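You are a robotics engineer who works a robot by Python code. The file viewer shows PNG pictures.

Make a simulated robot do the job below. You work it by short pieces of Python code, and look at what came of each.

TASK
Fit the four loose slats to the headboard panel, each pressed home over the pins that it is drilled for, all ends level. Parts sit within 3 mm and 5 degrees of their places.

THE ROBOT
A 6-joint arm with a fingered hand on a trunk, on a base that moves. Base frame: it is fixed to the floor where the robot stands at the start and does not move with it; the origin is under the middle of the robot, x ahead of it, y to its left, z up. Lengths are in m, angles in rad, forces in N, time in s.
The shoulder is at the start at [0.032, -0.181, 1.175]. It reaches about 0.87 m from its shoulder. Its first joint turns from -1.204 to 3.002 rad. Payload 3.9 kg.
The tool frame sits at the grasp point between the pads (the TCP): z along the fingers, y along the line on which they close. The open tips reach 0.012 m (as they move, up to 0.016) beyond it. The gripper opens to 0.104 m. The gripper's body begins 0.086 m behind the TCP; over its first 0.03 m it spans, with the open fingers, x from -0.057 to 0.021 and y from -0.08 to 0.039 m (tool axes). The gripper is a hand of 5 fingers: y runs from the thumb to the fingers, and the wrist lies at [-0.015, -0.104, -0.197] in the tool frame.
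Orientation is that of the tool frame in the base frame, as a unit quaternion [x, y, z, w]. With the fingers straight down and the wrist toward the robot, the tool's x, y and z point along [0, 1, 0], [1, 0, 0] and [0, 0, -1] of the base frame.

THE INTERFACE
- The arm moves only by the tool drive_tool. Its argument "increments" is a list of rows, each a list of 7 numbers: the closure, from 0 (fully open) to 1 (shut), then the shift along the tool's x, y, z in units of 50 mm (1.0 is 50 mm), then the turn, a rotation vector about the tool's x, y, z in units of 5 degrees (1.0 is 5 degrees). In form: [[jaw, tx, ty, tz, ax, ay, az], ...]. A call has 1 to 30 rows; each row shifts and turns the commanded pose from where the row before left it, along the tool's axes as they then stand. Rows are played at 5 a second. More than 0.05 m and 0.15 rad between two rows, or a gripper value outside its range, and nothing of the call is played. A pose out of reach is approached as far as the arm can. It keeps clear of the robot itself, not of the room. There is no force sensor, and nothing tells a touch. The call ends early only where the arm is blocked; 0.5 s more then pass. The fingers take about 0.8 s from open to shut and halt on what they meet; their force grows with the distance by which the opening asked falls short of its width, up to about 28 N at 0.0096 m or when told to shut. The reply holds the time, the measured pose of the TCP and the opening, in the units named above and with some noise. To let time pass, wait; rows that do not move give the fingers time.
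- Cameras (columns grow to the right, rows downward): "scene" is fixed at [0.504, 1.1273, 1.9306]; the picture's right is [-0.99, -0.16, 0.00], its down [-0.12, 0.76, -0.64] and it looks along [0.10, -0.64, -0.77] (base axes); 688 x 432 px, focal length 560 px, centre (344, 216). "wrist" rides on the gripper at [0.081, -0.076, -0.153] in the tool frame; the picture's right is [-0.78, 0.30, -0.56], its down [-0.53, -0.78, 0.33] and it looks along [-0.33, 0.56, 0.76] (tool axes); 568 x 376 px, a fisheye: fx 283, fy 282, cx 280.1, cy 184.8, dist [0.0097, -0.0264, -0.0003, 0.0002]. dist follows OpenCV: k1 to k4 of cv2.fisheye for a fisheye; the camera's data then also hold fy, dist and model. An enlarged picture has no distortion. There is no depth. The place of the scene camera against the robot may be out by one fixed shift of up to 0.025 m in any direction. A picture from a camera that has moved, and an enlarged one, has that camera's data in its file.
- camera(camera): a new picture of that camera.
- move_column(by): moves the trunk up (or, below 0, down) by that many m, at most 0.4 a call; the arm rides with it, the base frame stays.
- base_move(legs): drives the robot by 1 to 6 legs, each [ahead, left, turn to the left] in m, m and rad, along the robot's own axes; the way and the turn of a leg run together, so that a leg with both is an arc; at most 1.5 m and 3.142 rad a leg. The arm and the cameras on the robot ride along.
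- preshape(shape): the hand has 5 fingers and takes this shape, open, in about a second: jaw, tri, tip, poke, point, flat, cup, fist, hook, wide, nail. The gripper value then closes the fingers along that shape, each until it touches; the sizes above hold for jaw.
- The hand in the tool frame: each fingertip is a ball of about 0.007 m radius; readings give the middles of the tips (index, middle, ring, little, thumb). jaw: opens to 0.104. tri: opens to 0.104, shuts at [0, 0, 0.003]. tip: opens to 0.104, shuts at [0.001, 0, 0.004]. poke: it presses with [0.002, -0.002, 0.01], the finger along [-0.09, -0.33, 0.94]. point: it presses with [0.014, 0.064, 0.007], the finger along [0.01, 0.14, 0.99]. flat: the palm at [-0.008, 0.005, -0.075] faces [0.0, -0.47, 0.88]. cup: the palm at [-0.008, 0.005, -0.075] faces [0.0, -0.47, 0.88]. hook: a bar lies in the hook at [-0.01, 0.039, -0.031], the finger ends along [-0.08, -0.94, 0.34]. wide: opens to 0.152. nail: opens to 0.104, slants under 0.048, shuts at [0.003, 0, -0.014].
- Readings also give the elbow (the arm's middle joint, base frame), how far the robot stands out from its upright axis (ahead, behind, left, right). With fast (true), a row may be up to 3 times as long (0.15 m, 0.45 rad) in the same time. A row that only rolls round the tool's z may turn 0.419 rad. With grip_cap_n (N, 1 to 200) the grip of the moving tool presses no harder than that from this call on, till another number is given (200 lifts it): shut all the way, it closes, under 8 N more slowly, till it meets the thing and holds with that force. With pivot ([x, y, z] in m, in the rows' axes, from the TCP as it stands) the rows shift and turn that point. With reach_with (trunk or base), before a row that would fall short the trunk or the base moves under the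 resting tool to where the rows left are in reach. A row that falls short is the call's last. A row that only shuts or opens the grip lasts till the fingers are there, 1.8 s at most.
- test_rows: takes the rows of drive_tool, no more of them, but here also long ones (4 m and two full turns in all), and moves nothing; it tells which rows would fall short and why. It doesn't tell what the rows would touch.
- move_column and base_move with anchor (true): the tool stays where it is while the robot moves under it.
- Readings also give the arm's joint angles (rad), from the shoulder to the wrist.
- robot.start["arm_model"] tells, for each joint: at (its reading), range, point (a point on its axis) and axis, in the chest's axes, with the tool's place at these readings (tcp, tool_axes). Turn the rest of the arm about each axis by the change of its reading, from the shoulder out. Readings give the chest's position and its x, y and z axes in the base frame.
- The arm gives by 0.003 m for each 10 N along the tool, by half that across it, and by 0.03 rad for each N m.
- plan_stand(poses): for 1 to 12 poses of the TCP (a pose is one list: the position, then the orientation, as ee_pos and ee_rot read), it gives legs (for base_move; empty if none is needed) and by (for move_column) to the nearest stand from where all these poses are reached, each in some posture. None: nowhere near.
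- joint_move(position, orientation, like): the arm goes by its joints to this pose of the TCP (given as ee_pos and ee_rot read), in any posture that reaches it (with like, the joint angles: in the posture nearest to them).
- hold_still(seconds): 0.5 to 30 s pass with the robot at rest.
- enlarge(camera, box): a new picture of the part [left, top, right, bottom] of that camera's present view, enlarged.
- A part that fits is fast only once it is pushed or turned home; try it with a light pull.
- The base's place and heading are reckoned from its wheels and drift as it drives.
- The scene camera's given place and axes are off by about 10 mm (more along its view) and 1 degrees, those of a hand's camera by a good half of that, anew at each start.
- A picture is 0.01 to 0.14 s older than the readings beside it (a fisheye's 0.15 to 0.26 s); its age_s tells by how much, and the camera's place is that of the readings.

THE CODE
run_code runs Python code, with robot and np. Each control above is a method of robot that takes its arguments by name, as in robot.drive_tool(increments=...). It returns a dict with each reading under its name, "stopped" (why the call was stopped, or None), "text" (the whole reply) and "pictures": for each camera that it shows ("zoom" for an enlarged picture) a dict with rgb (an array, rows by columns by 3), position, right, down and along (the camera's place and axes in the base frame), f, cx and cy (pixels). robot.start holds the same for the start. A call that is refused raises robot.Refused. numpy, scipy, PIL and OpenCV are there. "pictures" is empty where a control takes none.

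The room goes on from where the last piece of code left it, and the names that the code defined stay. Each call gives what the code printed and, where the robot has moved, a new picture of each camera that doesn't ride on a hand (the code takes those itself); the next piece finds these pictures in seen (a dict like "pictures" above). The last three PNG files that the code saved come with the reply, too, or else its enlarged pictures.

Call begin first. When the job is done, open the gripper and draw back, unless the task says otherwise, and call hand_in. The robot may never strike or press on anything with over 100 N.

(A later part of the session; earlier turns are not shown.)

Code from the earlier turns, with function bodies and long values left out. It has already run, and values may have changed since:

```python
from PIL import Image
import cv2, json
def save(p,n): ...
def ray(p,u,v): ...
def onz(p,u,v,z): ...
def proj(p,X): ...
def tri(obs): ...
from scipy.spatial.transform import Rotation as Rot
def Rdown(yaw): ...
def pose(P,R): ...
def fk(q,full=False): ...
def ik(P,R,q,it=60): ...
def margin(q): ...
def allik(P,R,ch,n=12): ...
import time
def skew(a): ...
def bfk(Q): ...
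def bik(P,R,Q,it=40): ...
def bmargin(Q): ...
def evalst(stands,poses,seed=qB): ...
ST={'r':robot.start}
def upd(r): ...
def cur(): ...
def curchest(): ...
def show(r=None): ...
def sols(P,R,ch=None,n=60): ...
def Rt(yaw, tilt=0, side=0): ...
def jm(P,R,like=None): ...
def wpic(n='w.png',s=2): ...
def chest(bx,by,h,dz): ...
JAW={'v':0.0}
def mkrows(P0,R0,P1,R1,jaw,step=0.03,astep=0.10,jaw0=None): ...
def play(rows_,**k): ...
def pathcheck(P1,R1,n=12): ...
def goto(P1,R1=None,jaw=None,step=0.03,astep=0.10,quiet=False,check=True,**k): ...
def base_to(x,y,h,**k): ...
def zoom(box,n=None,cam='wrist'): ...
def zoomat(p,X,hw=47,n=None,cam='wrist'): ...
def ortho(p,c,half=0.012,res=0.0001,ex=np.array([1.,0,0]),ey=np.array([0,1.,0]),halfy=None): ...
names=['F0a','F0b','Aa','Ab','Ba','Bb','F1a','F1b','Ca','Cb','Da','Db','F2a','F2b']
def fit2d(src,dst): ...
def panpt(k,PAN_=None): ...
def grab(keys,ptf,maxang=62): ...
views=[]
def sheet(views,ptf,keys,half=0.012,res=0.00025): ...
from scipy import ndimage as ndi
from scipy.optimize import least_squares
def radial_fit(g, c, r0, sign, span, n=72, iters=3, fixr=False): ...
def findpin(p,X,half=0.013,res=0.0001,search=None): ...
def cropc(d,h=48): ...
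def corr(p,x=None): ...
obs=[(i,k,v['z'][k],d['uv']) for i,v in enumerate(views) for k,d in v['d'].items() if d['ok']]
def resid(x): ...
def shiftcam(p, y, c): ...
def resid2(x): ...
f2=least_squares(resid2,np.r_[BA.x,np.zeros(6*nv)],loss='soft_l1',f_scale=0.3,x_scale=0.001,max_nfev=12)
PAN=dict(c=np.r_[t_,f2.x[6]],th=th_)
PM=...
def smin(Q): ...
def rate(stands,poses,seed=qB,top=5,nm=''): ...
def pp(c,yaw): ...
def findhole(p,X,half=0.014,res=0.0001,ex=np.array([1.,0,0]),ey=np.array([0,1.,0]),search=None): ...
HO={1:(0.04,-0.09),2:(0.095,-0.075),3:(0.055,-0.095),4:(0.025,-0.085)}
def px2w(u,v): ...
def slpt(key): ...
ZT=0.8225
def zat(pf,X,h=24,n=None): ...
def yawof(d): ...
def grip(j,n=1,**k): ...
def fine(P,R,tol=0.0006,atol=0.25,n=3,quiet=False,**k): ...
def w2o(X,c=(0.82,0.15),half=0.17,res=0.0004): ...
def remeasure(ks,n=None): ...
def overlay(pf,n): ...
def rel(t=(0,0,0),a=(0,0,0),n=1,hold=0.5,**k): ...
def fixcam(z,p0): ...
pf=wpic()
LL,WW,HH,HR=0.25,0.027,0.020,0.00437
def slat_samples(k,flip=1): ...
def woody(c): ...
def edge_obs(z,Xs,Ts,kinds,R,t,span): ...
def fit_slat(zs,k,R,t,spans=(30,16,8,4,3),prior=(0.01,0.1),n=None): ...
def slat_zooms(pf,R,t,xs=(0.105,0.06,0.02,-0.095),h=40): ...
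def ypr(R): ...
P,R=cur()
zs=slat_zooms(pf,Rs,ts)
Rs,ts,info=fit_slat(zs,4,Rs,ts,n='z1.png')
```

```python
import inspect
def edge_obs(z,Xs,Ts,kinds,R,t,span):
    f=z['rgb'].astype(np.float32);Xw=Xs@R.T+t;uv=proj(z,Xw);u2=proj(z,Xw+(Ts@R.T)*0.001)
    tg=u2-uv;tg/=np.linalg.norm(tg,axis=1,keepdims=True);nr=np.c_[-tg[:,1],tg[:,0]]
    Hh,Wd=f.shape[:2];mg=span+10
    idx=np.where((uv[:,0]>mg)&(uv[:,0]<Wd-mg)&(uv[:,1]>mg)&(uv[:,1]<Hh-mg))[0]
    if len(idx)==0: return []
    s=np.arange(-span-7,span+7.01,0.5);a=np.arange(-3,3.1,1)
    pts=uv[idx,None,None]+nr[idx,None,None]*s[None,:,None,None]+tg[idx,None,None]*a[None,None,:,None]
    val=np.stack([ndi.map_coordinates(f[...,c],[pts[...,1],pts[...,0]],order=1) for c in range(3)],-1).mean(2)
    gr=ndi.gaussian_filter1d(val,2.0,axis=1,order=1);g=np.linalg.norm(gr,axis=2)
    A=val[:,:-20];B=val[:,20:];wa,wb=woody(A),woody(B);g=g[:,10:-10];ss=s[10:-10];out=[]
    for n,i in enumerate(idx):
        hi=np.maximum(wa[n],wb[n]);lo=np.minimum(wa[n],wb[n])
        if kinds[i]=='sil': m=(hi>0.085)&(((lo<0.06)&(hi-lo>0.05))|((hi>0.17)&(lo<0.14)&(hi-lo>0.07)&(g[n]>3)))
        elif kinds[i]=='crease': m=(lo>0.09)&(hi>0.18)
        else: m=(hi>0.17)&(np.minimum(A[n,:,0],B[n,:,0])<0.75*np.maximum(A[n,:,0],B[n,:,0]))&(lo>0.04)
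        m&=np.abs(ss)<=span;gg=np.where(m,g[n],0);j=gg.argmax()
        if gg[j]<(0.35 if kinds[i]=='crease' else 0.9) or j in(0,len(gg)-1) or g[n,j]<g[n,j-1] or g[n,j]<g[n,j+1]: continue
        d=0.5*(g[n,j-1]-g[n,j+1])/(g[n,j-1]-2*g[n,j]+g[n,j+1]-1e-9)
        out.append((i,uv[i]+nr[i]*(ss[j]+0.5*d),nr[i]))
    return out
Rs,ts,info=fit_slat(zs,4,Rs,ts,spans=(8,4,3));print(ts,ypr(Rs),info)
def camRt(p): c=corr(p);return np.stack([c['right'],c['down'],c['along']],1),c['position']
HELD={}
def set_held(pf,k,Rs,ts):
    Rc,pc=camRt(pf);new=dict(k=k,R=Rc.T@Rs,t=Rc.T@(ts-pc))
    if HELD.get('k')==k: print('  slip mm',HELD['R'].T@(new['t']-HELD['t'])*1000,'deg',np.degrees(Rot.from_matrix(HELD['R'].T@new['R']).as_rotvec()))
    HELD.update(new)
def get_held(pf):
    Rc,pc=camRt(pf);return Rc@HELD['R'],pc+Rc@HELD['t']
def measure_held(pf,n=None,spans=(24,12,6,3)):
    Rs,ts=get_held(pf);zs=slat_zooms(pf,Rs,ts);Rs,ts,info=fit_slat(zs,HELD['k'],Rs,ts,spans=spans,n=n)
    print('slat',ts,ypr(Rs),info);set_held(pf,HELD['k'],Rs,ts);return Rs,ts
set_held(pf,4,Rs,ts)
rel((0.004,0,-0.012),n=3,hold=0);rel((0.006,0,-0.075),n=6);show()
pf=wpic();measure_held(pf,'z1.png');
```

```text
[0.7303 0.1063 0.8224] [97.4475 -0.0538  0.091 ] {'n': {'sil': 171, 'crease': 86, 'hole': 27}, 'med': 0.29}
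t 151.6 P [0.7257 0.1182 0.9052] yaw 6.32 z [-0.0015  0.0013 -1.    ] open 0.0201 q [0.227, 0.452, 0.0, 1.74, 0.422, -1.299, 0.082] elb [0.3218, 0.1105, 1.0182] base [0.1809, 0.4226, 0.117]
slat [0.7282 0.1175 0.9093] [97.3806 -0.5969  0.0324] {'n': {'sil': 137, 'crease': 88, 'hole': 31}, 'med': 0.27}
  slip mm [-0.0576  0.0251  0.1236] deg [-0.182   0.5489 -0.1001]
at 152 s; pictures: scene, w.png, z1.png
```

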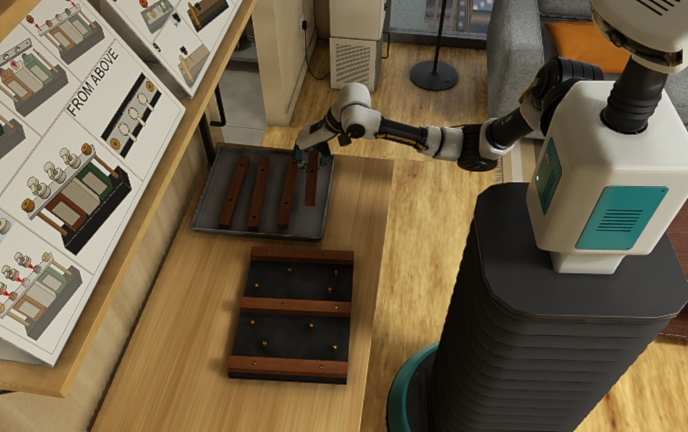

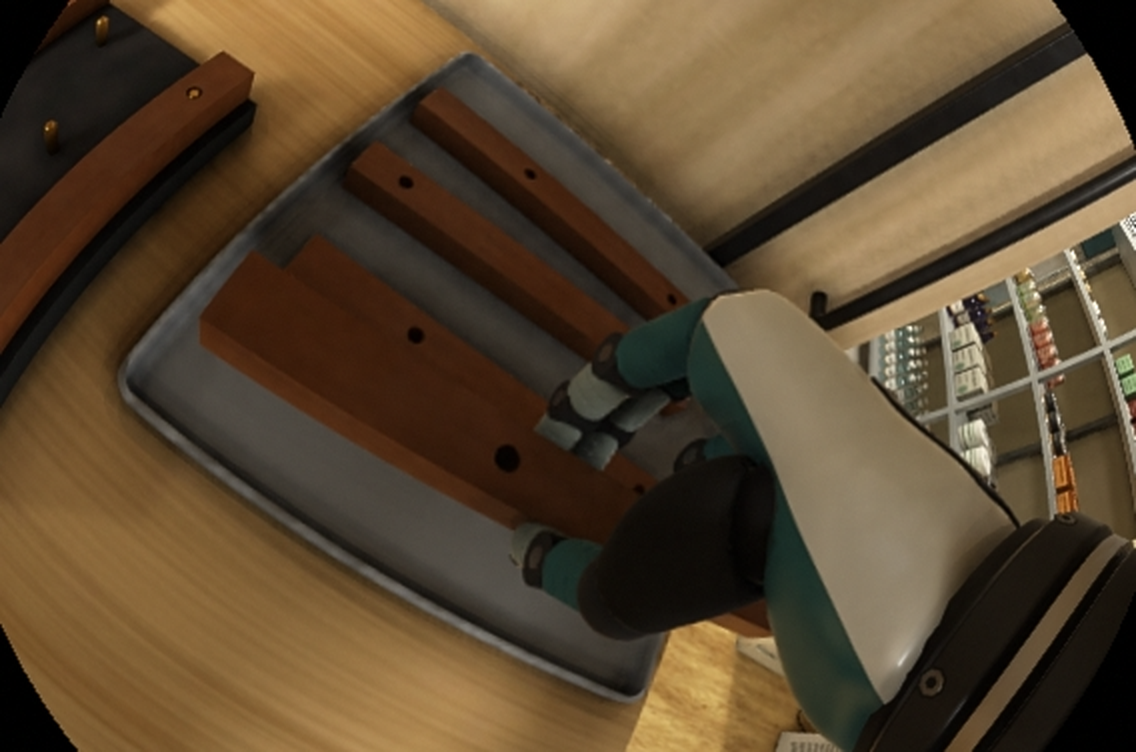

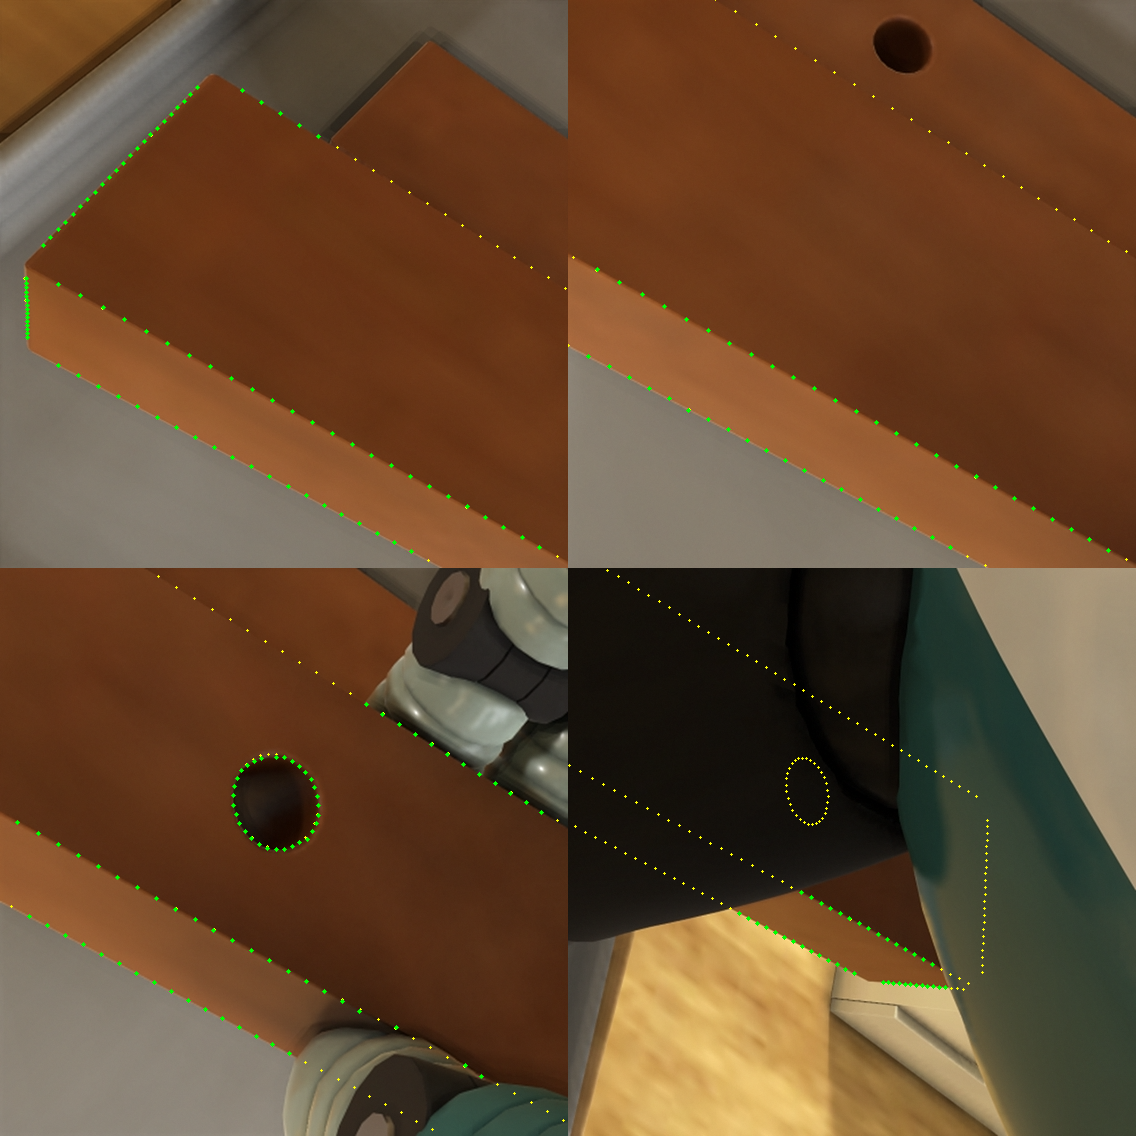

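```python
goto([0.72,0.10,0.93],Rt(0))
base_to(0.185,0.87,-0.1)
tgt=panpt((0,-0.096));print(tgt)
for yw in(-45,-85): print(pathcheck([tgt[0],tgt[1],0.92],Rt(yw),24))
```

```text
t 152.6 P [0.7213 0.0975 0.9291] yaw -0.16 z [-0.0028  0.0085 -1.    ] open 0.0201 q [0.218, 0.517, 0.0, 1.798, 0.41, -1.347, 0.225] elb [0.3185, 0.094, 1.0205] base [0.1809, 0.4226, 0.117]
t 156.2 P [0.6469 0.4319 0.9304] yaw -12.18 z [-0.0025  0.0031 -1.    ] open 0.0197 q [0.222, 0.51, 0.0, 1.794, 0.401, -1.349, 0.22] elb [0.2528, 0.5131, 1.0284] base [0.1822, 0.8693, -0.095]
[0.7096 0.3946 0.8374]
(True, array([ 0.5042,  0.2953,  0.    ,  1.3535, -0.0997, -1.3249,  0.6142]), np.float64(0.6596272611884866), np.float64(0.028052270522728184))
(True, array([ 0.6857,  0.1691,  0.    ,  1.0357, -0.4859, -1.5282,  1.2652]), np.float64(0.4789554705501653), np.float64(0.05328647759541716))
at 156 s; pictures: scene
```

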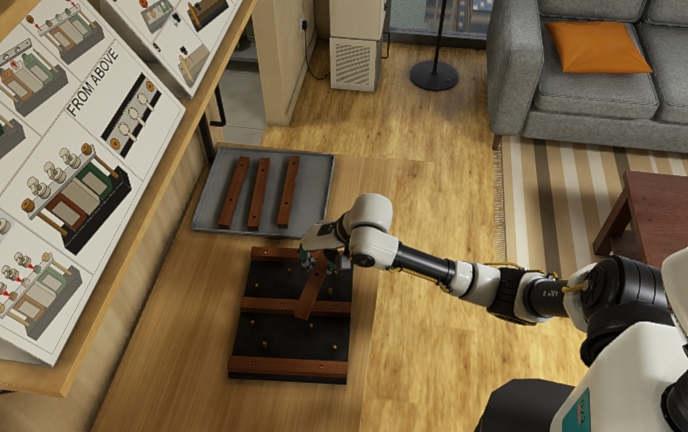

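```python
goto([tgt[0],tgt[1],0.92],Rt(-85.5),astep=0.07)
upd(robot.hold_still(seconds=0.6))
pf=wpic();Rs,ts=measure_held(pf)
im=cv2.resize(pf['rgb'],None,fx=2,fy=2,interpolation=cv2.INTER_CUBIC)
for k in names:
    u,v=proj(corr(pf),panpt(k))[0];cv2.circle(im,(int(2*u+.5),int(2*v+.5)),4,(0,255,0),1)
Image.fromarray(im).save('w.png')
```

```text
t 160.5 P [0.7101 0.3958 0.9199] yaw -85.30 z [-0.0018 -0.0041 -1.    ] open 0.0197 q [0.681, 0.162, 0.0, 1.054, -0.501, -1.545, 1.267] elb [0.4013, 0.607, 1.0642] base [0.1822, 0.8694, -0.095]
slat [0.7102 0.395  0.9234] [ 5.2421  0.1783 -0.1981] {'n': {'sil': 105, 'crease': 71, 'hole': 28}, 'med': 0.39}
  slip mm [ 0.3614  0.3775 -0.1351] deg [ 0.1939 -1.0475 -0.586 ]
at 161 s; pictures: scene, w.png
```

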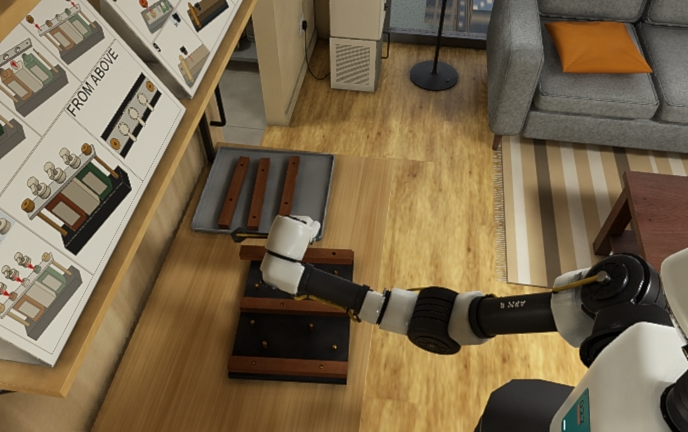

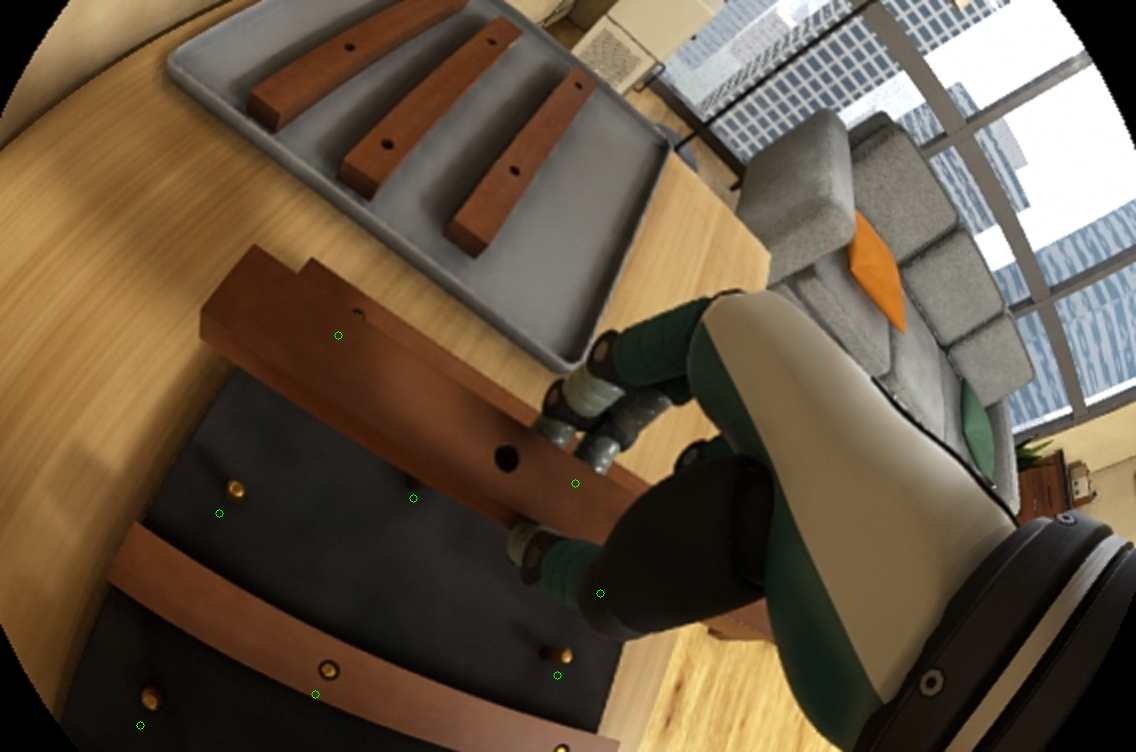

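```python
def coarse_panel(pf,px):
    X=[onz(corr(pf),u/2-.25,v/2-.25,PAN['c'][2]) for u,v in px.values()]
    t_,th_,res_=fit2d([PM[k] for k in px],X);PAN['c']=np.r_[t_,PAN['c'][2]];PAN['th']=th_;print('coarse',t_,np.degrees(th_),np.abs(res_).max())
PAN['c'][2]=0.8374
coarse_panel(pf,dict(Ba=(236,488),Bb=(566,656),F1a=(328,670),Ca=(150,698)))
def locate_panel(pf,keys=None,search=0.006,n=None,maxang=66,verbose=True):
    pc=corr(pf);D={}
    for k in keys or names:
        X=panpt(k);u,v=proj(pc,X)[0];d=X-pc['position'];ang=np.degrees(np.arccos(d@pc['along']/np.linalg.norm(d)))
        if ang>maxang or not(8<u<560 and 5<v<371): continue
        z=zat(pf,X);d=findpin(z,X,half=search+0.006,search=search);d['z']=z;D[k]=d
    ks=[k for k in D if D[k]['ok']]
    for rep in range(3):
        def rs(x):
            R=Rot.from_rotvec([x[4],x[5],0]).as_matrix()@Rot.from_euler('z',x[3]).as_matrix();r=[]
            for k in ks:
                X=x[:3]+R@np.r_[PM[k],0];o,d=ray(D[k]['z'],*D[k]['uv']);r.append((o+d*(X[2]-o[2])/d[2]-X)[:2]/0.00015)
            return np.concatenate(r+[[(x[2]-0.8374)/0.0015,x[4]/0.004,x[5]/0.004,(x[3]-PAN['th'])/0.02]])
        f=least_squares(rs,np.r_[PAN['c'],PAN['th'],0,0],loss='soft_l1',f_scale=2,x_scale=0.001)
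        e=np.linalg.norm(rs(f.x)[:-4].reshape(-1,2),axis=1)*0.15
        if len(ks)>2 and e.max()>0.7: print('drop',ks.pop(e.argmax()),e.max())
        else: break
    x=f.x;R=Rot.from_rotvec([x[4],x[5],0]).as_matrix()@Rot.from_euler('z',x[3]).as_matrix()
    PAN['c']=x[:3].copy();PAN['th']=x[3]
    if verbose: print('panel',x[:3],np.round(np.degrees(x[3:]),2),dict(zip(ks,np.round(e,2).tolist())))
    if n: Image.fromarray(np.hstack([cropc(d,64) for d in D.values()])).save(n)
    return R,x[:3],len(ks)
Rp,tp,_=locate_panel(pf,n='z1.png')
ROWY=dict(A=-.096,B=-.048,C=.048,D=.096);FIT={4:('A',1),2:('B',1),3:('D',1),1:('C',-1)}
def report(Rs,ts,Rp,tp):
    k=HELD['k'];row,sg=FIT[k];E=[]
    for h in HO[k]:
        b=Rp.T@(ts+Rs@[h,0,-HH]-tp)-[sg*h,ROWY[row],0];E.append(b)
    Rr=Rot.from_euler('z',0 if sg>0 else np.pi).as_matrix().T@Rp.T@Rs
    print('  hole bottoms - pin tops (panel axes, mm):',np.round(E[0]*1000,2),np.round(E[1]*1000,2),'yaw,pitch,roll',np.round(ypr(Rr),2))
    return np.array(E),ypr(Rr)
report(Rs,ts,Rp,tp);
```

```text
coarse [0.7011 0.4785] 4.662477005958941 0.0006077322149860009
panel [0.7005 0.4786 0.8381] [ 4.82 -0.   -0.18] {'Ba': 0.69, 'Bb': 0.11, 'F1a': 0.21, 'Ca': 0.18}
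  hole bottoms - pin tops (panel axes, mm): [ 2.93 11.92 65.35] [ 2.93 11.12 65.34] yaw,pitch,roll [ 0.42  0.   -0.18]
at 161 s; pictures: z1.png
```

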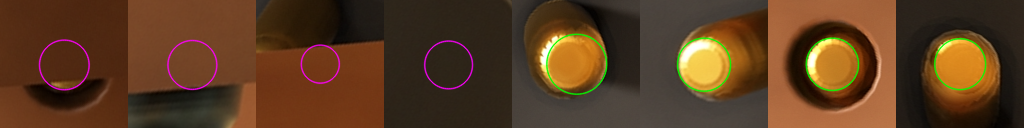

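```python
def hough_refine(im,c0,res,radii,span=9,sig=1.2):
    f=im.astype(np.float32);g=f[...,0]+f[...,1]
    gx=ndi.gaussian_filter(g,sig,order=(0,1));gy=ndi.gaussian_filter(g,sig,order=(1,0))
    a=np.linspace(0,2*np.pi,90,endpoint=False);D=np.c_[np.cos(a),np.sin(a)]
    o=np.arange(-span,span+.01,0.5);OX,OY=np.meshgrid(o,o);S=0
    for r in radii:
        px=c0[0]+OX[...,None]+D[:,0]*r/res;py=c0[1]+OY[...,None]+D[:,1]*r/res
        X=ndi.map_coordinates(gx,[py,px],order=1,mode='nearest');Y=ndi.map_coordinates(gy,[py,px],order=1,mode='nearest')
        rad=X*D[:,0]+Y*D[:,1];tan=-X*D[:,1]+Y*D[:,0]
        S=S+((rad**2-tan**2)/(rad**2+tan**2+1.0)*np.sqrt(np.hypot(rad,tan)+1e-6)).mean(-1)
    j=np.unravel_index(S.argmax(),S.shape);return c0+np.array([OX[j],OY[j]]),S.max()
tests=[]
for i,k,z,uv in obs:
    zc=shiftcam(corr(z),f2.x[35+6*i:41+6*i],views[i]['pose'][0]);j=names.index(k);X=np.r_[f2.x[7+2*j:9+2*j],f2.x[6]]
    tests.append((k,ortho(zc,X,0.007,0.0001)))
for radii in ([0.002],[0.0022],[0.0024],[0.0026],[0.0028],[0.0021,0.0026],[0.002,0.0023,0.0026,0.0029],[0.0044]):
    E=np.array([hough_refine(im,np.array([70.,70.]),0.0001,radii)[0]-70 for k,im in tests])*0.1
    fx=np.array([k[0]=='F' for k,im in tests]);print(radii,'free',E[~fx].mean(0),E[~fx].std(0),np.abs(E[~fx]).max(),'fixed',E[fx].mean(0),E[fx].std(0),np.abs(E[fx]).max())
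```

```text
[0.002] free [ 0.209  -0.2713] [0.4947 0.453 ] 0.9 fixed [ 0.015  -0.2075] [0.5281 0.4508] 0.9
[0.0022] free [ 0.1926 -0.0648] [0.2707 0.3697] 0.9 fixed [ 0.1975 -0.1325] [0.2958 0.2845] 0.65
[0.0024] free [ 0.0984 -0.0492] [0.1882 0.1705] 0.5 fixed [ 0.15   -0.0975] [0.1914 0.1593] 0.4
[0.0026] free [ 0.0098 -0.0033] [0.2105 0.0724] 0.7000000000000001 fixed [-0.0112 -0.0275] [0.0891 0.0715] 0.2
[0.0028] free [-0.068   0.0541] [0.1984 0.1711] 0.45 fixed [-0.0888  0.0338] [0.1626 0.179 ] 0.35000000000000003
[0.0021, 0.0026] free [0.1311 0.0238] [0.2538 0.2293] 0.7000000000000001 fixed [ 0.05   -0.0275] [0.1553 0.1965] 0.6000000000000001
[0.002, 0.0023, 0.0026, 0.0029] free [0.1279 0.0426] [0.1879 0.2258] 0.55 fixed [ 0.05   -0.0025] [0.1616 0.0942] 0.35000000000000003
[0.0044] free [-0.1352  0.173 ] [0.6218 0.6906] 0.9 fixed [ 0.105  -0.0238] [0.1669 0.1453] 0.5
at 161 s; pictures: none, as the robot has not moved
```

```python
def findpin(p,X,half=0.013,res=0.0001,search=None):
    im=ortho(p,X,half,res);f=im.astype(np.float32);g=f[...,0]+f[...,1]-1.5*f[...,2]
    yy,xx=np.mgrid[-45:46,-45:46];rr=np.hypot(xx,yy)*res
    K=(rr<0.0022)/(rr<0.0022).sum()-((rr>0.0029)&(rr<0.0041))/((rr>0.0029)&(rr<0.0041)).sum()
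    sc=cv2.filter2D(g,-1,K.astype(np.float32),borderType=cv2.BORDER_REPLICATE);n=im.shape[0];m=(n-1)/2
    if search:
        y2,x2=np.mgrid[:n,:n];sc[np.hypot(x2-m,y2-m)*res>search]=-1e9
    j=np.unravel_index(sc.argmax(),sc.shape);c0=np.array([j[1],j[0]],float)
    c,hs=hough_refine(im,c0,res,(0.0022,0.0024,0.0026,0.0028),span=10)
    y2,x2=np.mgrid[:n,:n];pix=f[np.hypot(x2-c[0],y2-c[1])<18];col=pix.mean(0)
    brass=((pix[:,1]>0.5*pix[:,0])&(pix[:,2]<0.6*pix[:,1]+10)&(pix[:,0]>pix[:,1]+10)).mean()
    ok=sc.max()>40 and brass>0.85 and hs>2.5
    Xd=np.array(X)+np.array([(c[0]-m)*res,-(c[1]-m)*res,0])
    vis=im.copy();cv2.circle(vis,(int(c[0]*16),int(c[1]*16)),int(25*16),(0,255,0) if ok else (255,0,255),1,cv2.LINE_AA,4)
    return dict(ok=ok,X=Xd,uv=proj(p,Xd)[0],sc=sc.max(),hs=hs,vis=vis,c=c)
def look(n1=None,n2=None,held=True,hold=0.5,keys=None):
    if hold: upd(robot.hold_still(seconds=hold))
    pf=wpic(None);Rp,tp,nk=locate_panel(pf,keys=keys,n=n1)
    Rs,ts=measure_held(pf,n2) if held else get_held(pf)
    E,a=report(Rs,ts,Rp,tp);LK.update(pf=pf,Rp=Rp,tp=tp,Rs=Rs,ts=ts,E=E,a=a,nk=nk);return E,a
LK={}
def servo(h,gain=1.0,rot=True,step=0.01,bias=(0,0)):
    # bring the slat's underside to h above the pin tops
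    k=HELD['k'];row,sg=FIT[k];Rp,tp,Rs,ts=LK['Rp'],LK['tp'],LK['Rs'],LK['ts'];P,R=cur()
    Rd=Rp@Rot.from_euler('z',0 if sg>0 else np.pi).as_matrix();mid=np.array([np.mean(HO[k]),0,-HH])
    md=tp+Rp@[bias[0],ROWY[row]+bias[1],h+HH]+Rd@mid;ms=ts+Rs@mid
    dR=Rot.from_rotvec(Rot.from_matrix(Rd@Rs.T).as_rotvec()*(gain if rot else 0)).as_matrix()
    dm=md-ms;dm[:2]*=gain
    P1=ms+dm+dR@(P-ms);play(mkrows(P,R,P1,dR@R,JAW['v'],step,0.05))
look();servo(0.015);look('z1.png','z2.png');Image.fromarray(LK['pf']['rgb']).resize((1136,752),Image.LANCZOS).save('w.png')
```

```text
panel [0.7004 0.4785 0.8382] [ 4.85 -0.    0.01] {'F0a': 0.09, 'Ba': 0.11, 'F1a': 0.13, 'Ca': 0.06}
slat [0.7096 0.3963 0.9239] [ 5.5698  1.6696 -4.3379] {'n': {'sil': 31, 'crease': 30, 'hole': 24}, 'med': 1.19}
  slip mm [-0.5158  1.416   0.407 ] deg [-4.1394 -1.4964  0.2582]
  hole bottoms - pin tops (panel axes, mm): [ 2.78 12.17 66.5 ] [ 2.83 10.78 63.28] yaw,pitch,roll [ 0.72  1.68 -4.34]
panel [0.6988 0.4777 0.8366] [ 4.86 -0.08 -0.31] {'F0a': 0.14, 'F0b': 0.07, 'Ba': 0.14, 'F1a': 0.07}
slat [0.7064 0.378  0.8733] [ 6.5107 -0.3729  4.8367] {'n': {'sil': 69, 'crease': 72, 'hole': 29}, 'med': 0.45}
  slip mm [ 0.0079 -1.7634 -0.5971] deg [4.7262 0.471  1.9147]
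  hole bottoms - pin tops (panel axes, mm): [-1.04 -1.61 16.36] [-0.99 -4.77 17.66] yaw,pitch,roll [ 1.65 -0.67  4.95]
at 164 s; pictures: scene, z1.png, z2.png, w.png
```

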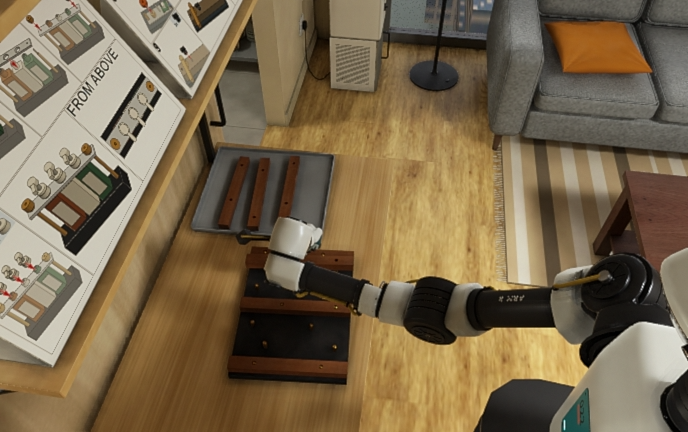

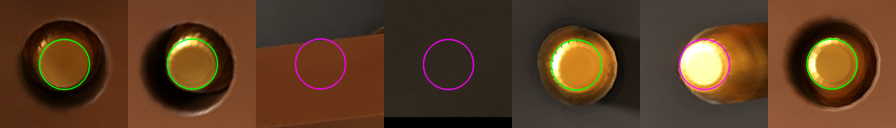

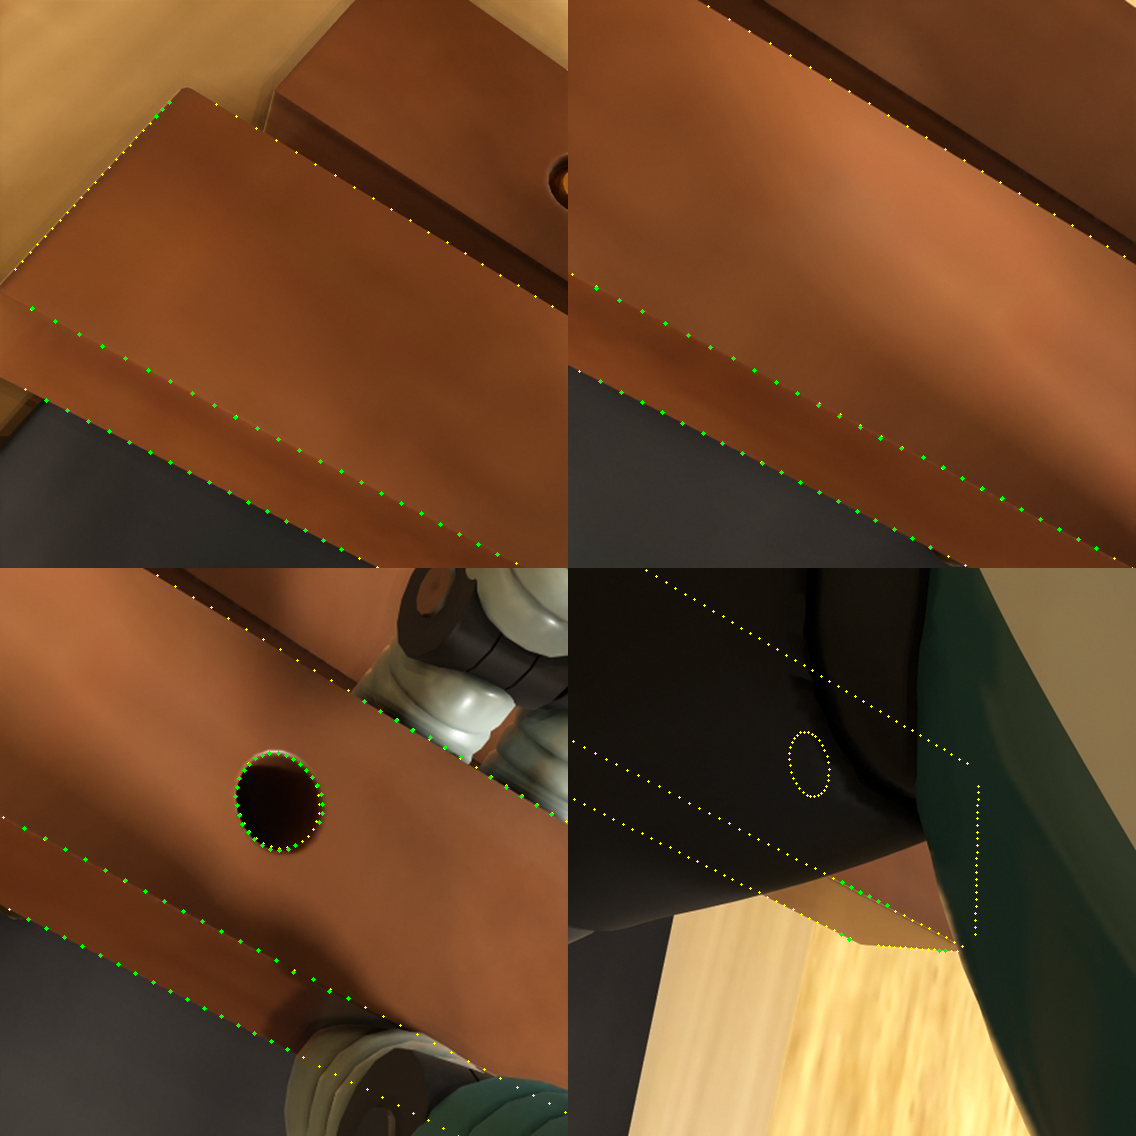

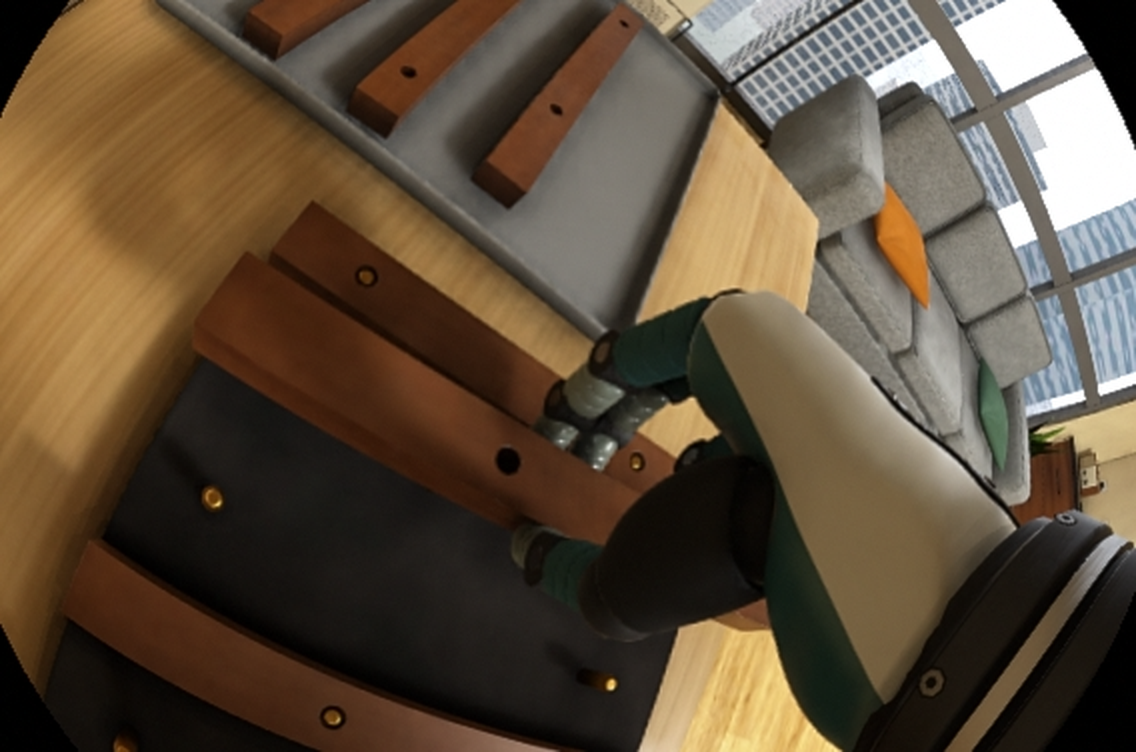

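```python
def edge_obs(z,Xs,Ts,kinds,R,t,span):
    f=z['rgb'].astype(np.float32);Xw=Xs@R.T+t;uv=proj(z,Xw);u2=proj(z,Xw+(Ts@R.T)*0.001)
    tg=u2-uv;tg/=np.linalg.norm(tg,axis=1,keepdims=True);nr=np.c_[-tg[:,1],tg[:,0]]
    Hh,Wd=f.shape[:2];mg=span+10
    idx=np.where((uv[:,0]>mg)&(uv[:,0]<Wd-mg)&(uv[:,1]>mg)&(uv[:,1]<Hh-mg))[0]
    if len(idx)==0: return []
    s=np.arange(-span-7,span+7.01,0.5);a=np.arange(-3,3.1,1)
    pts=uv[idx,None,None]+nr[idx,None,None]*s[None,:,None,None]+tg[idx,None,None]*a[None,None,:,None]
    val=np.stack([ndi.map_coordinates(f[...,c],[pts[...,1],pts[...,0]],order=1) for c in range(3)],-1).mean(2)
    gr=ndi.gaussian_filter1d(val,2.0,axis=1,order=1);g=np.linalg.norm(gr,axis=2)
    A=val[:,:-20];B=val[:,20:];wa,wb=woody(A),woody(B);g=g[:,10:-10];ss=s[10:-10];out=[]
    for n,i in enumerate(idx):
        hi=np.maximum(wa[n],wb[n]);lo=np.minimum(wa[n],wb[n])
        if kinds[i]=='sil': m=(hi>0.10)
        elif kinds[i]=='crease': m=(lo>0.09)&(hi>0.14)
        else: m=(hi>0.14)&(np.minimum(A[n,:,0],B[n,:,0])<0.75*np.maximum(A[n,:,0],B[n,:,0]))
        m&=np.abs(ss)<=span;gg=np.where(m,g[n],0);j=gg.argmax()
        if gg[j]<(0.5 if kinds[i]=='crease' else 1.3) or j in(0,len(gg)-1) or g[n,j]<g[n,j-1] or g[n,j]<g[n,j+1]: continue
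        d=0.5*(g[n,j-1]-g[n,j+1])/(g[n,j-1]-2*g[n,j]+g[n,j+1]-1e-9)
        out.append((i,uv[i]+nr[i]*(ss[j]+0.5*d),nr[i]))
    return out
def coarse_slat(zs,k,R,t,rng_=3.0,trng=0.0015):
    Xs,Ts,kinds=slat_samples(k);pre=[]
    for z in zs:
        f=z['rgb'].astype(np.float32);fb=cv2.GaussianBlur(f,(0,0),2.5)
        gx=cv2.Sobel(fb,-1,1,0,ksize=3)/8;gy=cv2.Sobel(fb,-1,0,1,ksize=3)/8
        wd=ndi.maximum_filter(woody(fb),11)>0.11
        Xw=Xs@R.T+t;uv=proj(z,Xw);tg=proj(z,Xw+(Ts@R.T)*0.001)-uv;tg/=np.linalg.norm(tg,axis=1,keepdims=True)
        idx=np.where((np.abs(uv-284)<300).all(1))[0];pre.append((z,gx,gy,wd,idx,np.c_[-tg[idx,1],tg[idx,0]],tg[idx]))
    piv=np.array([0,0,-0.008])
    def mk(x):
        Rn=R@Rot.from_rotvec(np.radians(x[3:])).as_matrix();return Rn,t+R@(piv+x[:3])-Rn@piv
    def score(x):
        Rn,tn=mk(x);s=0
        for z,gx,gy,wd,idx,nr,tg in pre:
            uv=np.round(proj(z,Xs[idx]@Rn.T+tn)).astype(int);m=((uv>=0)&(uv<568)).all(1);u,v=uv[m].T
            a=np.linalg.norm(gx[v,u]*nr[m,:1]+gy[v,u]*nr[m,1:],axis=1);b=np.linalg.norm(gx[v,u]*tg[m,:1]+gy[v,u]*tg[m,1:],axis=1)
            s+=(np.sqrt(np.clip(a-2*b-0.15,0,6))*wd[v,u]).sum()
        return s
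    g=np.arange(-rng_,rng_+.01,0.25);cand=[(score(np.array([0,0,0,0,p,y])),p,y) for p in g for y in g];cand.sort(reverse=True);best=(-1,None)
    for sc,p,y in cand[:4]:
        x=np.array([0,0,0,0,p,y],float)
        for stp in(4,2,1,0.5):
            for rep in range(3):
                imp=False
                for j,d in enumerate([.0002]*3+[.4,.1,.1]):
                    for sgn in(1,-1):
                        xn=x.copy();xn[j]+=sgn*d*stp;sn=score(xn)
                        if sn>sc: x,sc,imp=xn,sn,True
                if not imp:break
        if sc>best[0]:best=(sc,x)
    return mk(best[1])
def measure_held(pf,n=None,rng_=3.0):
    Rs,ts=get_held(pf);zs=slat_zooms(pf,Rs,ts,h=44);Rs,ts=coarse_slat(zs,HELD['k'],Rs,ts,rng_)
    Rs,ts,info=fit_slat(zs,HELD['k'],Rs,ts,spans=(7,4,3),n=n)
    print('slat',ts,np.round(ypr(Rs),2),info);set_held(pf,HELD['k'],Rs,ts);HELD['info']=info;return Rs,ts
for i in range(4):
    t0=time.time();look(n2='z2.png',hold=1.0);print(ST['r']['fingertips'][:2],ST['r']['fingertips'][4],time.time()-t0)
```

```text
panel [0.6988 0.4776 0.8368] [ 4.9  -0.11 -0.21] {'F0a': 0.09, 'F0b': 0.03, 'Ba': 0.14, 'F1a': 0.07}
slat [0.7067 0.378  0.8729] [ 4.75 -0.47  4.68] {'n': {'sil': 203, 'crease': 94, 'hole': 27}, 'med': 0.25}
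  slip mm [ 0.5286  0.1949 -0.1775] deg [-0.1464 -0.0676 -1.756 ]
  hole bottoms - pin tops (panel axes, mm): [-0.71 -2.41 15.61] [-0.7  -2.13 16.89] yaw,pitch,roll [-0.15 -0.67  4.81]
[[0.0095, 0.0167, 0.0044], [-0.0084, 0.0183, 0.0038]] [0.0014, -0.0187, 0.0034] 34.595781087875366
panel [0.6988 0.4777 0.8367] [ 4.87 -0.08 -0.3 ] {'F0a': 0.12, 'F0b': 0.06, 'Ba': 0.14, 'F1a': 0.07}
slat [0.7067 0.378  0.8729] [ 4.74 -0.5   4.65] {'n': {'sil': 202, 'crease': 95, 'hole': 28}, 'med': 0.29}
  slip mm [-0.0025  0.0367  0.0537] deg [-0.0296  0.0309 -0.0196]
  hole bottoms - pin tops (panel axes, mm): [-0.64 -2.46 15.74] [-0.62 -2.22 17.25] yaw,pitch,roll [-0.13 -0.79  4.76]
[[0.0095, 0.0167, 0.0044], [-0.0084, 0.0183, 0.0038]] [0.0014, -0.0187, 0.0034] 30.405977725982666
panel [0.6988 0.4777 0.8369] [ 4.86 -0.05 -0.3 ] {'F0a': 0.11, 'F0b': 0.06, 'Ba': 0.12, 'F1a': 0.07}
slat [0.7067 0.3781 0.8729] [ 4.74 -0.5   4.65] {'n': {'sil': 202, 'crease': 95, 'hole': 28}, 'med': 0.3}
  slip mm [-0.0008  0.0009 -0.0009] deg [-0.0043 -0.0024 -0.    ]
  hole bottoms - pin tops (panel axes, mm): [-0.66 -2.41 15.68] [-0.65 -2.17 17.19] yaw,pitch,roll [-0.12 -0.79  4.72]
[[0.0095, 0.0167, 0.0044], [-0.0084, 0.0183, 0.0038]] [0.0014, -0.0187, 0.0034] 27.600720167160034
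panel [0.6989 0.4776 0.8368] [ 4.86 -0.07 -0.28] {'F0a': 0.11, 'F0b': 0.07, 'Ba': 0.13, 'F1a': 0.08}
slat [0.7067 0.378  0.8729] [ 4.74 -0.5   4.65] {'n': {'sil': 203, 'crease': 95, 'hole': 28}, 'med': 0.29}
  slip mm [ 0.     -0.0015  0.002 ] deg [ 0.007   0.0025 -0.0005]
  hole bottoms - pin tops (panel axes, mm): [-0.69 -2.42 15.69] [-0.68 -2.19 17.18] yaw,pitch,roll [-0.12 -0.78  4.74]
[[0.0095, 0.0167, 0.0044], [-0.0084, 0.0183, 0.0038]] [0.0014, -0.0187, 0.0034] 25.06376338005066
at 168 s; pictures: scene, z2.png
```

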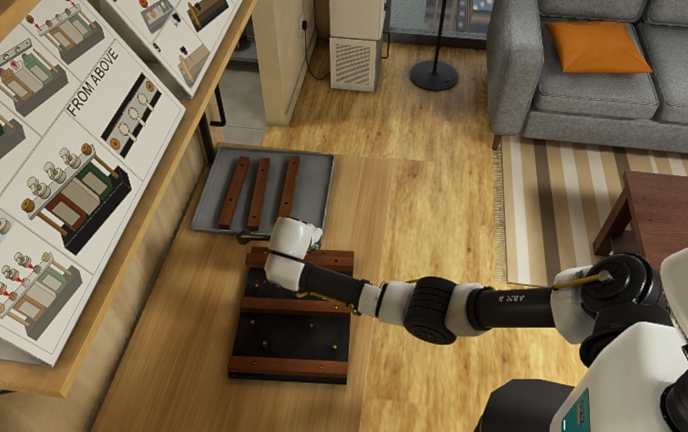

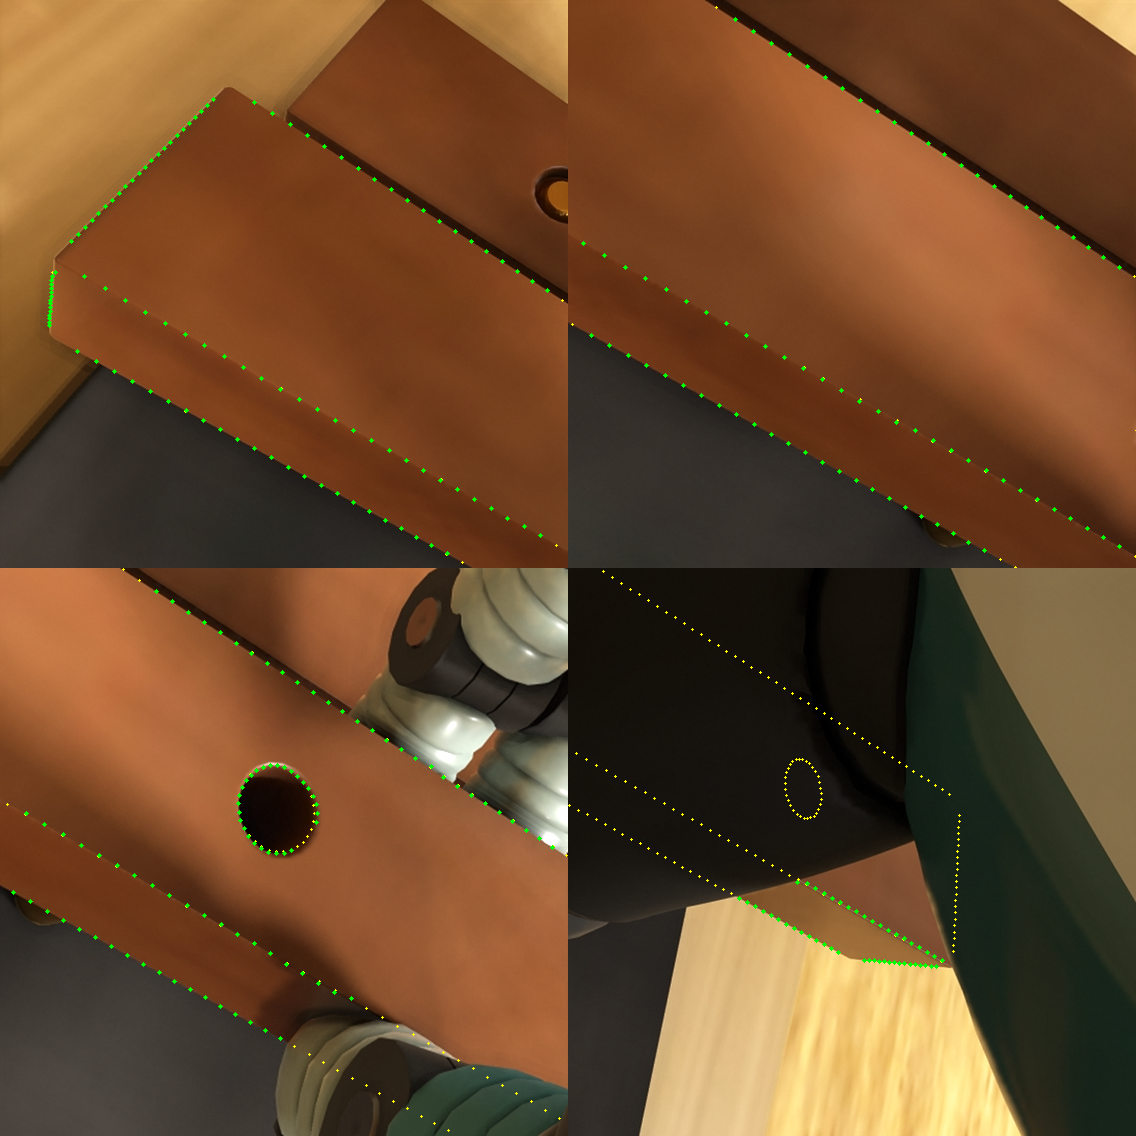

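```python
servo(0.008);look(hold=1.0);print(ST['r']['fingertips'][:2],ST['r']['fingertips'][4])
servo(0.004);look(hold=1.0,n2='z2.png');print(ST['r']['fingertips'][:2],ST['r']['fingertips'][4])
```

```text
panel [0.699  0.478  0.8386] [ 4.97 -0.1  -0.24] {'F0a': 0.07, 'F0b': 0.04, 'Ba': 0.13, 'F1a': 0.1}
slat [0.7079 0.383  0.8661] [ 4.7   0.37 -0.03] {'n': {'sil': 203, 'crease': 94, 'hole': 26}, 'med': 0.16}
  slip mm [-0.0031  0.0213 -0.0903] deg [-0.0731 -0.0715 -0.0673]
  hole bottoms - pin tops (panel axes, mm): [0.8  0.45 7.43] [0.8  0.98 7.18] yaw,pitch,roll [-0.27  0.13  0.1 ]
[[0.0095, 0.0167, 0.0044], [-0.0084, 0.0183, 0.0038]] [0.0014, -0.0187, 0.0034]
panel [0.6999 0.4782 0.8389] [ 4.83 -0.08 -0.08] {'F0a': 0.1, 'F0b': 0.15, 'Ba': 0.19, 'Bb': 0.3, 'F1a': 0.02}
slat [0.7081 0.383  0.8622] [ 3.04 -0.51 -0.31] {'n': {'sil': 204, 'crease': 97, 'hole': 28}, 'med': 0.13}
  slip mm [-0.3993  0.2101  0.1104] deg [-0.3247  0.7965 -1.5507]
  hole bottoms - pin tops (panel axes, mm): [-0.06 -0.47  2.9 ] [0.   2.95 4.03] yaw,pitch,roll [-1.78 -0.59 -0.23]
[[0.0093, 0.0189, 0.0041], [-0.01, 0.0172, 0.004]] [0.0014, -0.0187, 0.0034]
at 171 s; pictures: scene, z2.png
```

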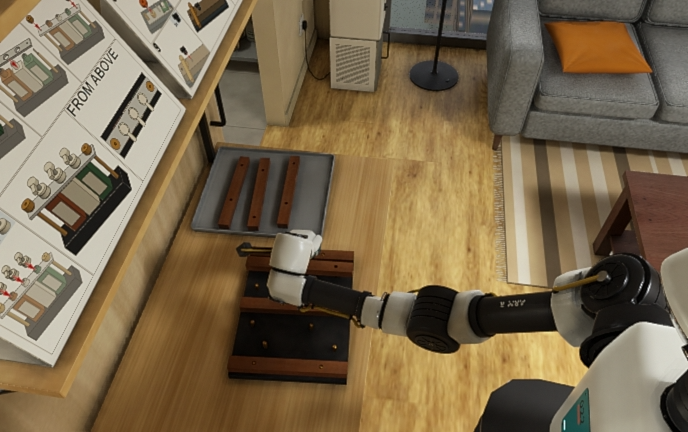

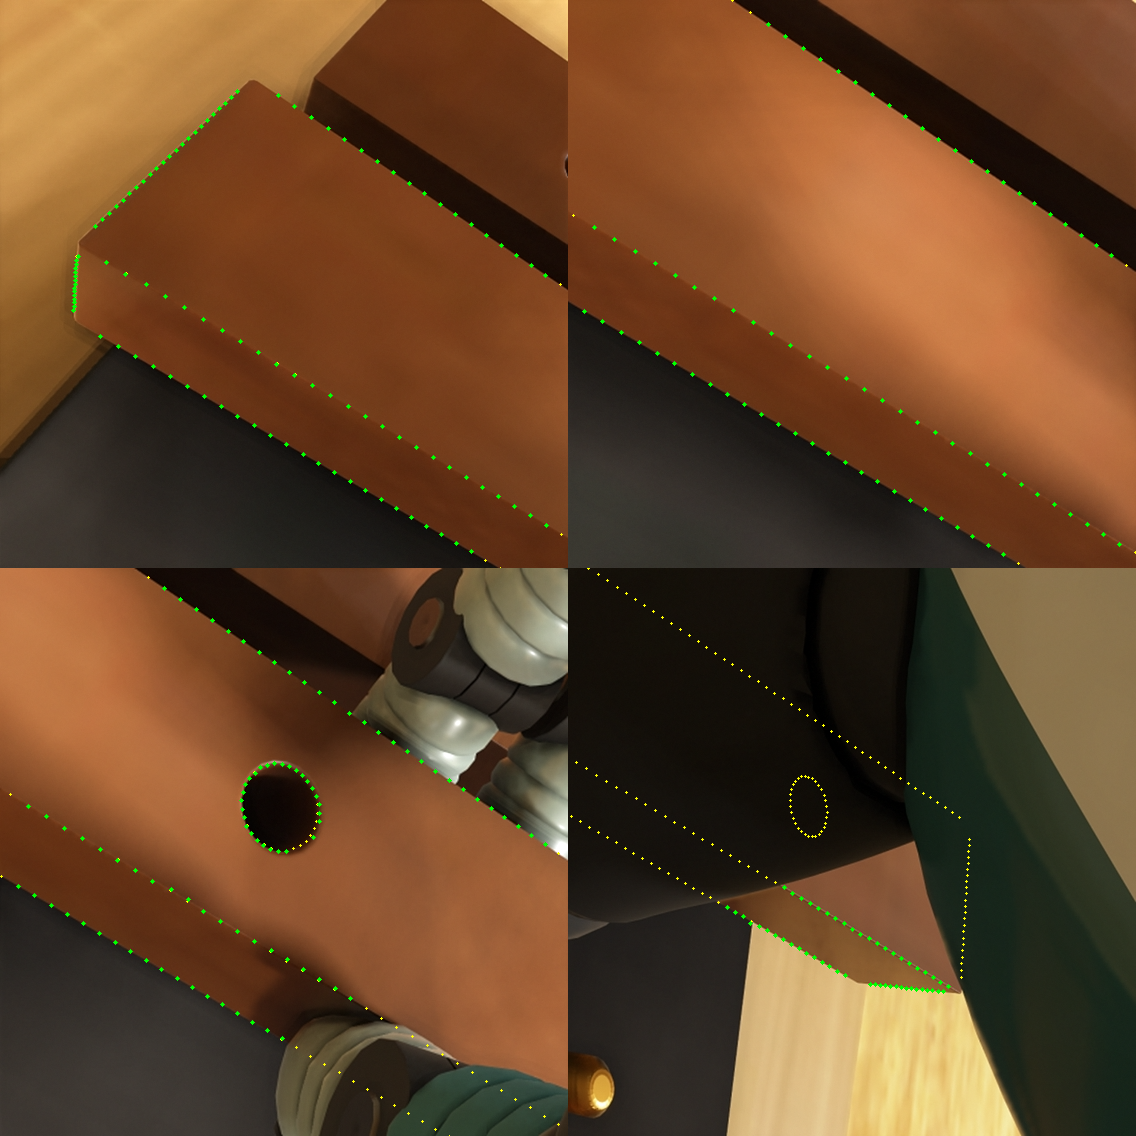

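```python
def align(h=0.003,tol=0.0009,n=6,gain=0.9):
    for i in range(n):
        E=LK['E']
        if np.linalg.norm(E[:,:2],axis=1).max()<tol and E[:,2].max()<h+0.003 and abs(LK['a'][2])<1.2 and abs(E[0,2]-E[1,2])<0.002: return True
        servo(h,gain);look(hold=0.5)
    E=LK['E'];return np.linalg.norm(E[:,:2],axis=1).max()<tol
ok=align(0.003);print(ok)
if ok:
    h=LK['E'][:,2].mean();rel((0,0,h+0.006),n=3,hold=0);look(n2='z2.png');show();print(ST['r']['fingertips'][:2],ST['r']['fingertips'][4])
    Image.fromarray(LK['pf']['rgb']).resize((1136,752),Image.LANCZOS).save('w.png')
```

```text
panel [0.6992 0.478  0.8385] [ 4.87 -0.15 -0.25] {'F0a': 0.06, 'F0b': 0.14, 'Ba': 0.07, 'Bb': 0.28, 'F1a': 0.12}
slat [0.7071 0.3825 0.8614] [ 5.64  0.01 -0.04] {'n': {'sil': 202, 'crease': 94, 'hole': 28}, 'med': 0.18}
  slip mm [-0.3319 -0.0968  0.0061] deg [ 0.1616 -0.0122  0.8519]
  hole bottoms - pin tops (panel axes, mm): [-0.2   0.48  2.51] [-0.19 -0.99  2.92] yaw,pitch,roll [ 0.77 -0.21  0.13]
panel [0.699  0.4778 0.8378] [ 4.95 -0.15 -0.11] {'F0a': 0.05, 'F0b': 0.14, 'Ba': 0.1, 'Bb': 0.24, 'F1a': 0.11}
slat [0.7069 0.382  0.8614] [ 5.17 -0.2   0.07] {'n': {'sil': 204, 'crease': 96, 'hole': 27}, 'med': 0.17}
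  slip mm [0.0251 0.0072 0.0102] deg [ 0.0025  0.0278 -0.0174]
  hole bottoms - pin tops (panel axes, mm): [-0.46  0.03  3.21] [-0.46 -0.38  3.77] yaw,pitch,roll [ 0.22 -0.29  0.23]
True
drop Aa 4.056551820556723
panel [0.6988 0.4794 0.8378] [ 4.96 -0.16 -0.16] {'F0a': 0.08, 'F0b': 0.25, 'Ba': 0.17, 'Bb': 0.29, 'F1a': 0.06}
slat [0.7068 0.3833 0.8563] [ 6.71 -0.85 -0.23] {'n': {'sil': 198, 'crease': 90, 'hole': 28}, 'med': 0.18}
  slip mm [-0.3972 -0.0429  0.5506] deg [0.0316 1.0743 1.4757]
  hole bottoms - pin tops (panel axes, mm): [-0.59  0.3  -2.17] [-0.52 -3.09 -0.27] yaw,pitch,roll [ 1.76 -0.99 -0.05]
t 174.7 P [0.7086 0.3824 0.8527] yaw -84.95 z [-0.0036 -0.0102 -0.9999] open 0.0189 q [0.675, 0.169, 0.0, 0.827, -0.513, -1.337, 1.37] elb [0.3992, 0.6072, 1.0624] base [0.1822, 0.8694, -0.095]
[[0.0089, 0.0173, 0.0038], [-0.0099, 0.0183, 0.0043]] [-0.0011, -0.0178, 0.003]
at 175 s; pictures: scene, z2.png, w.png
```

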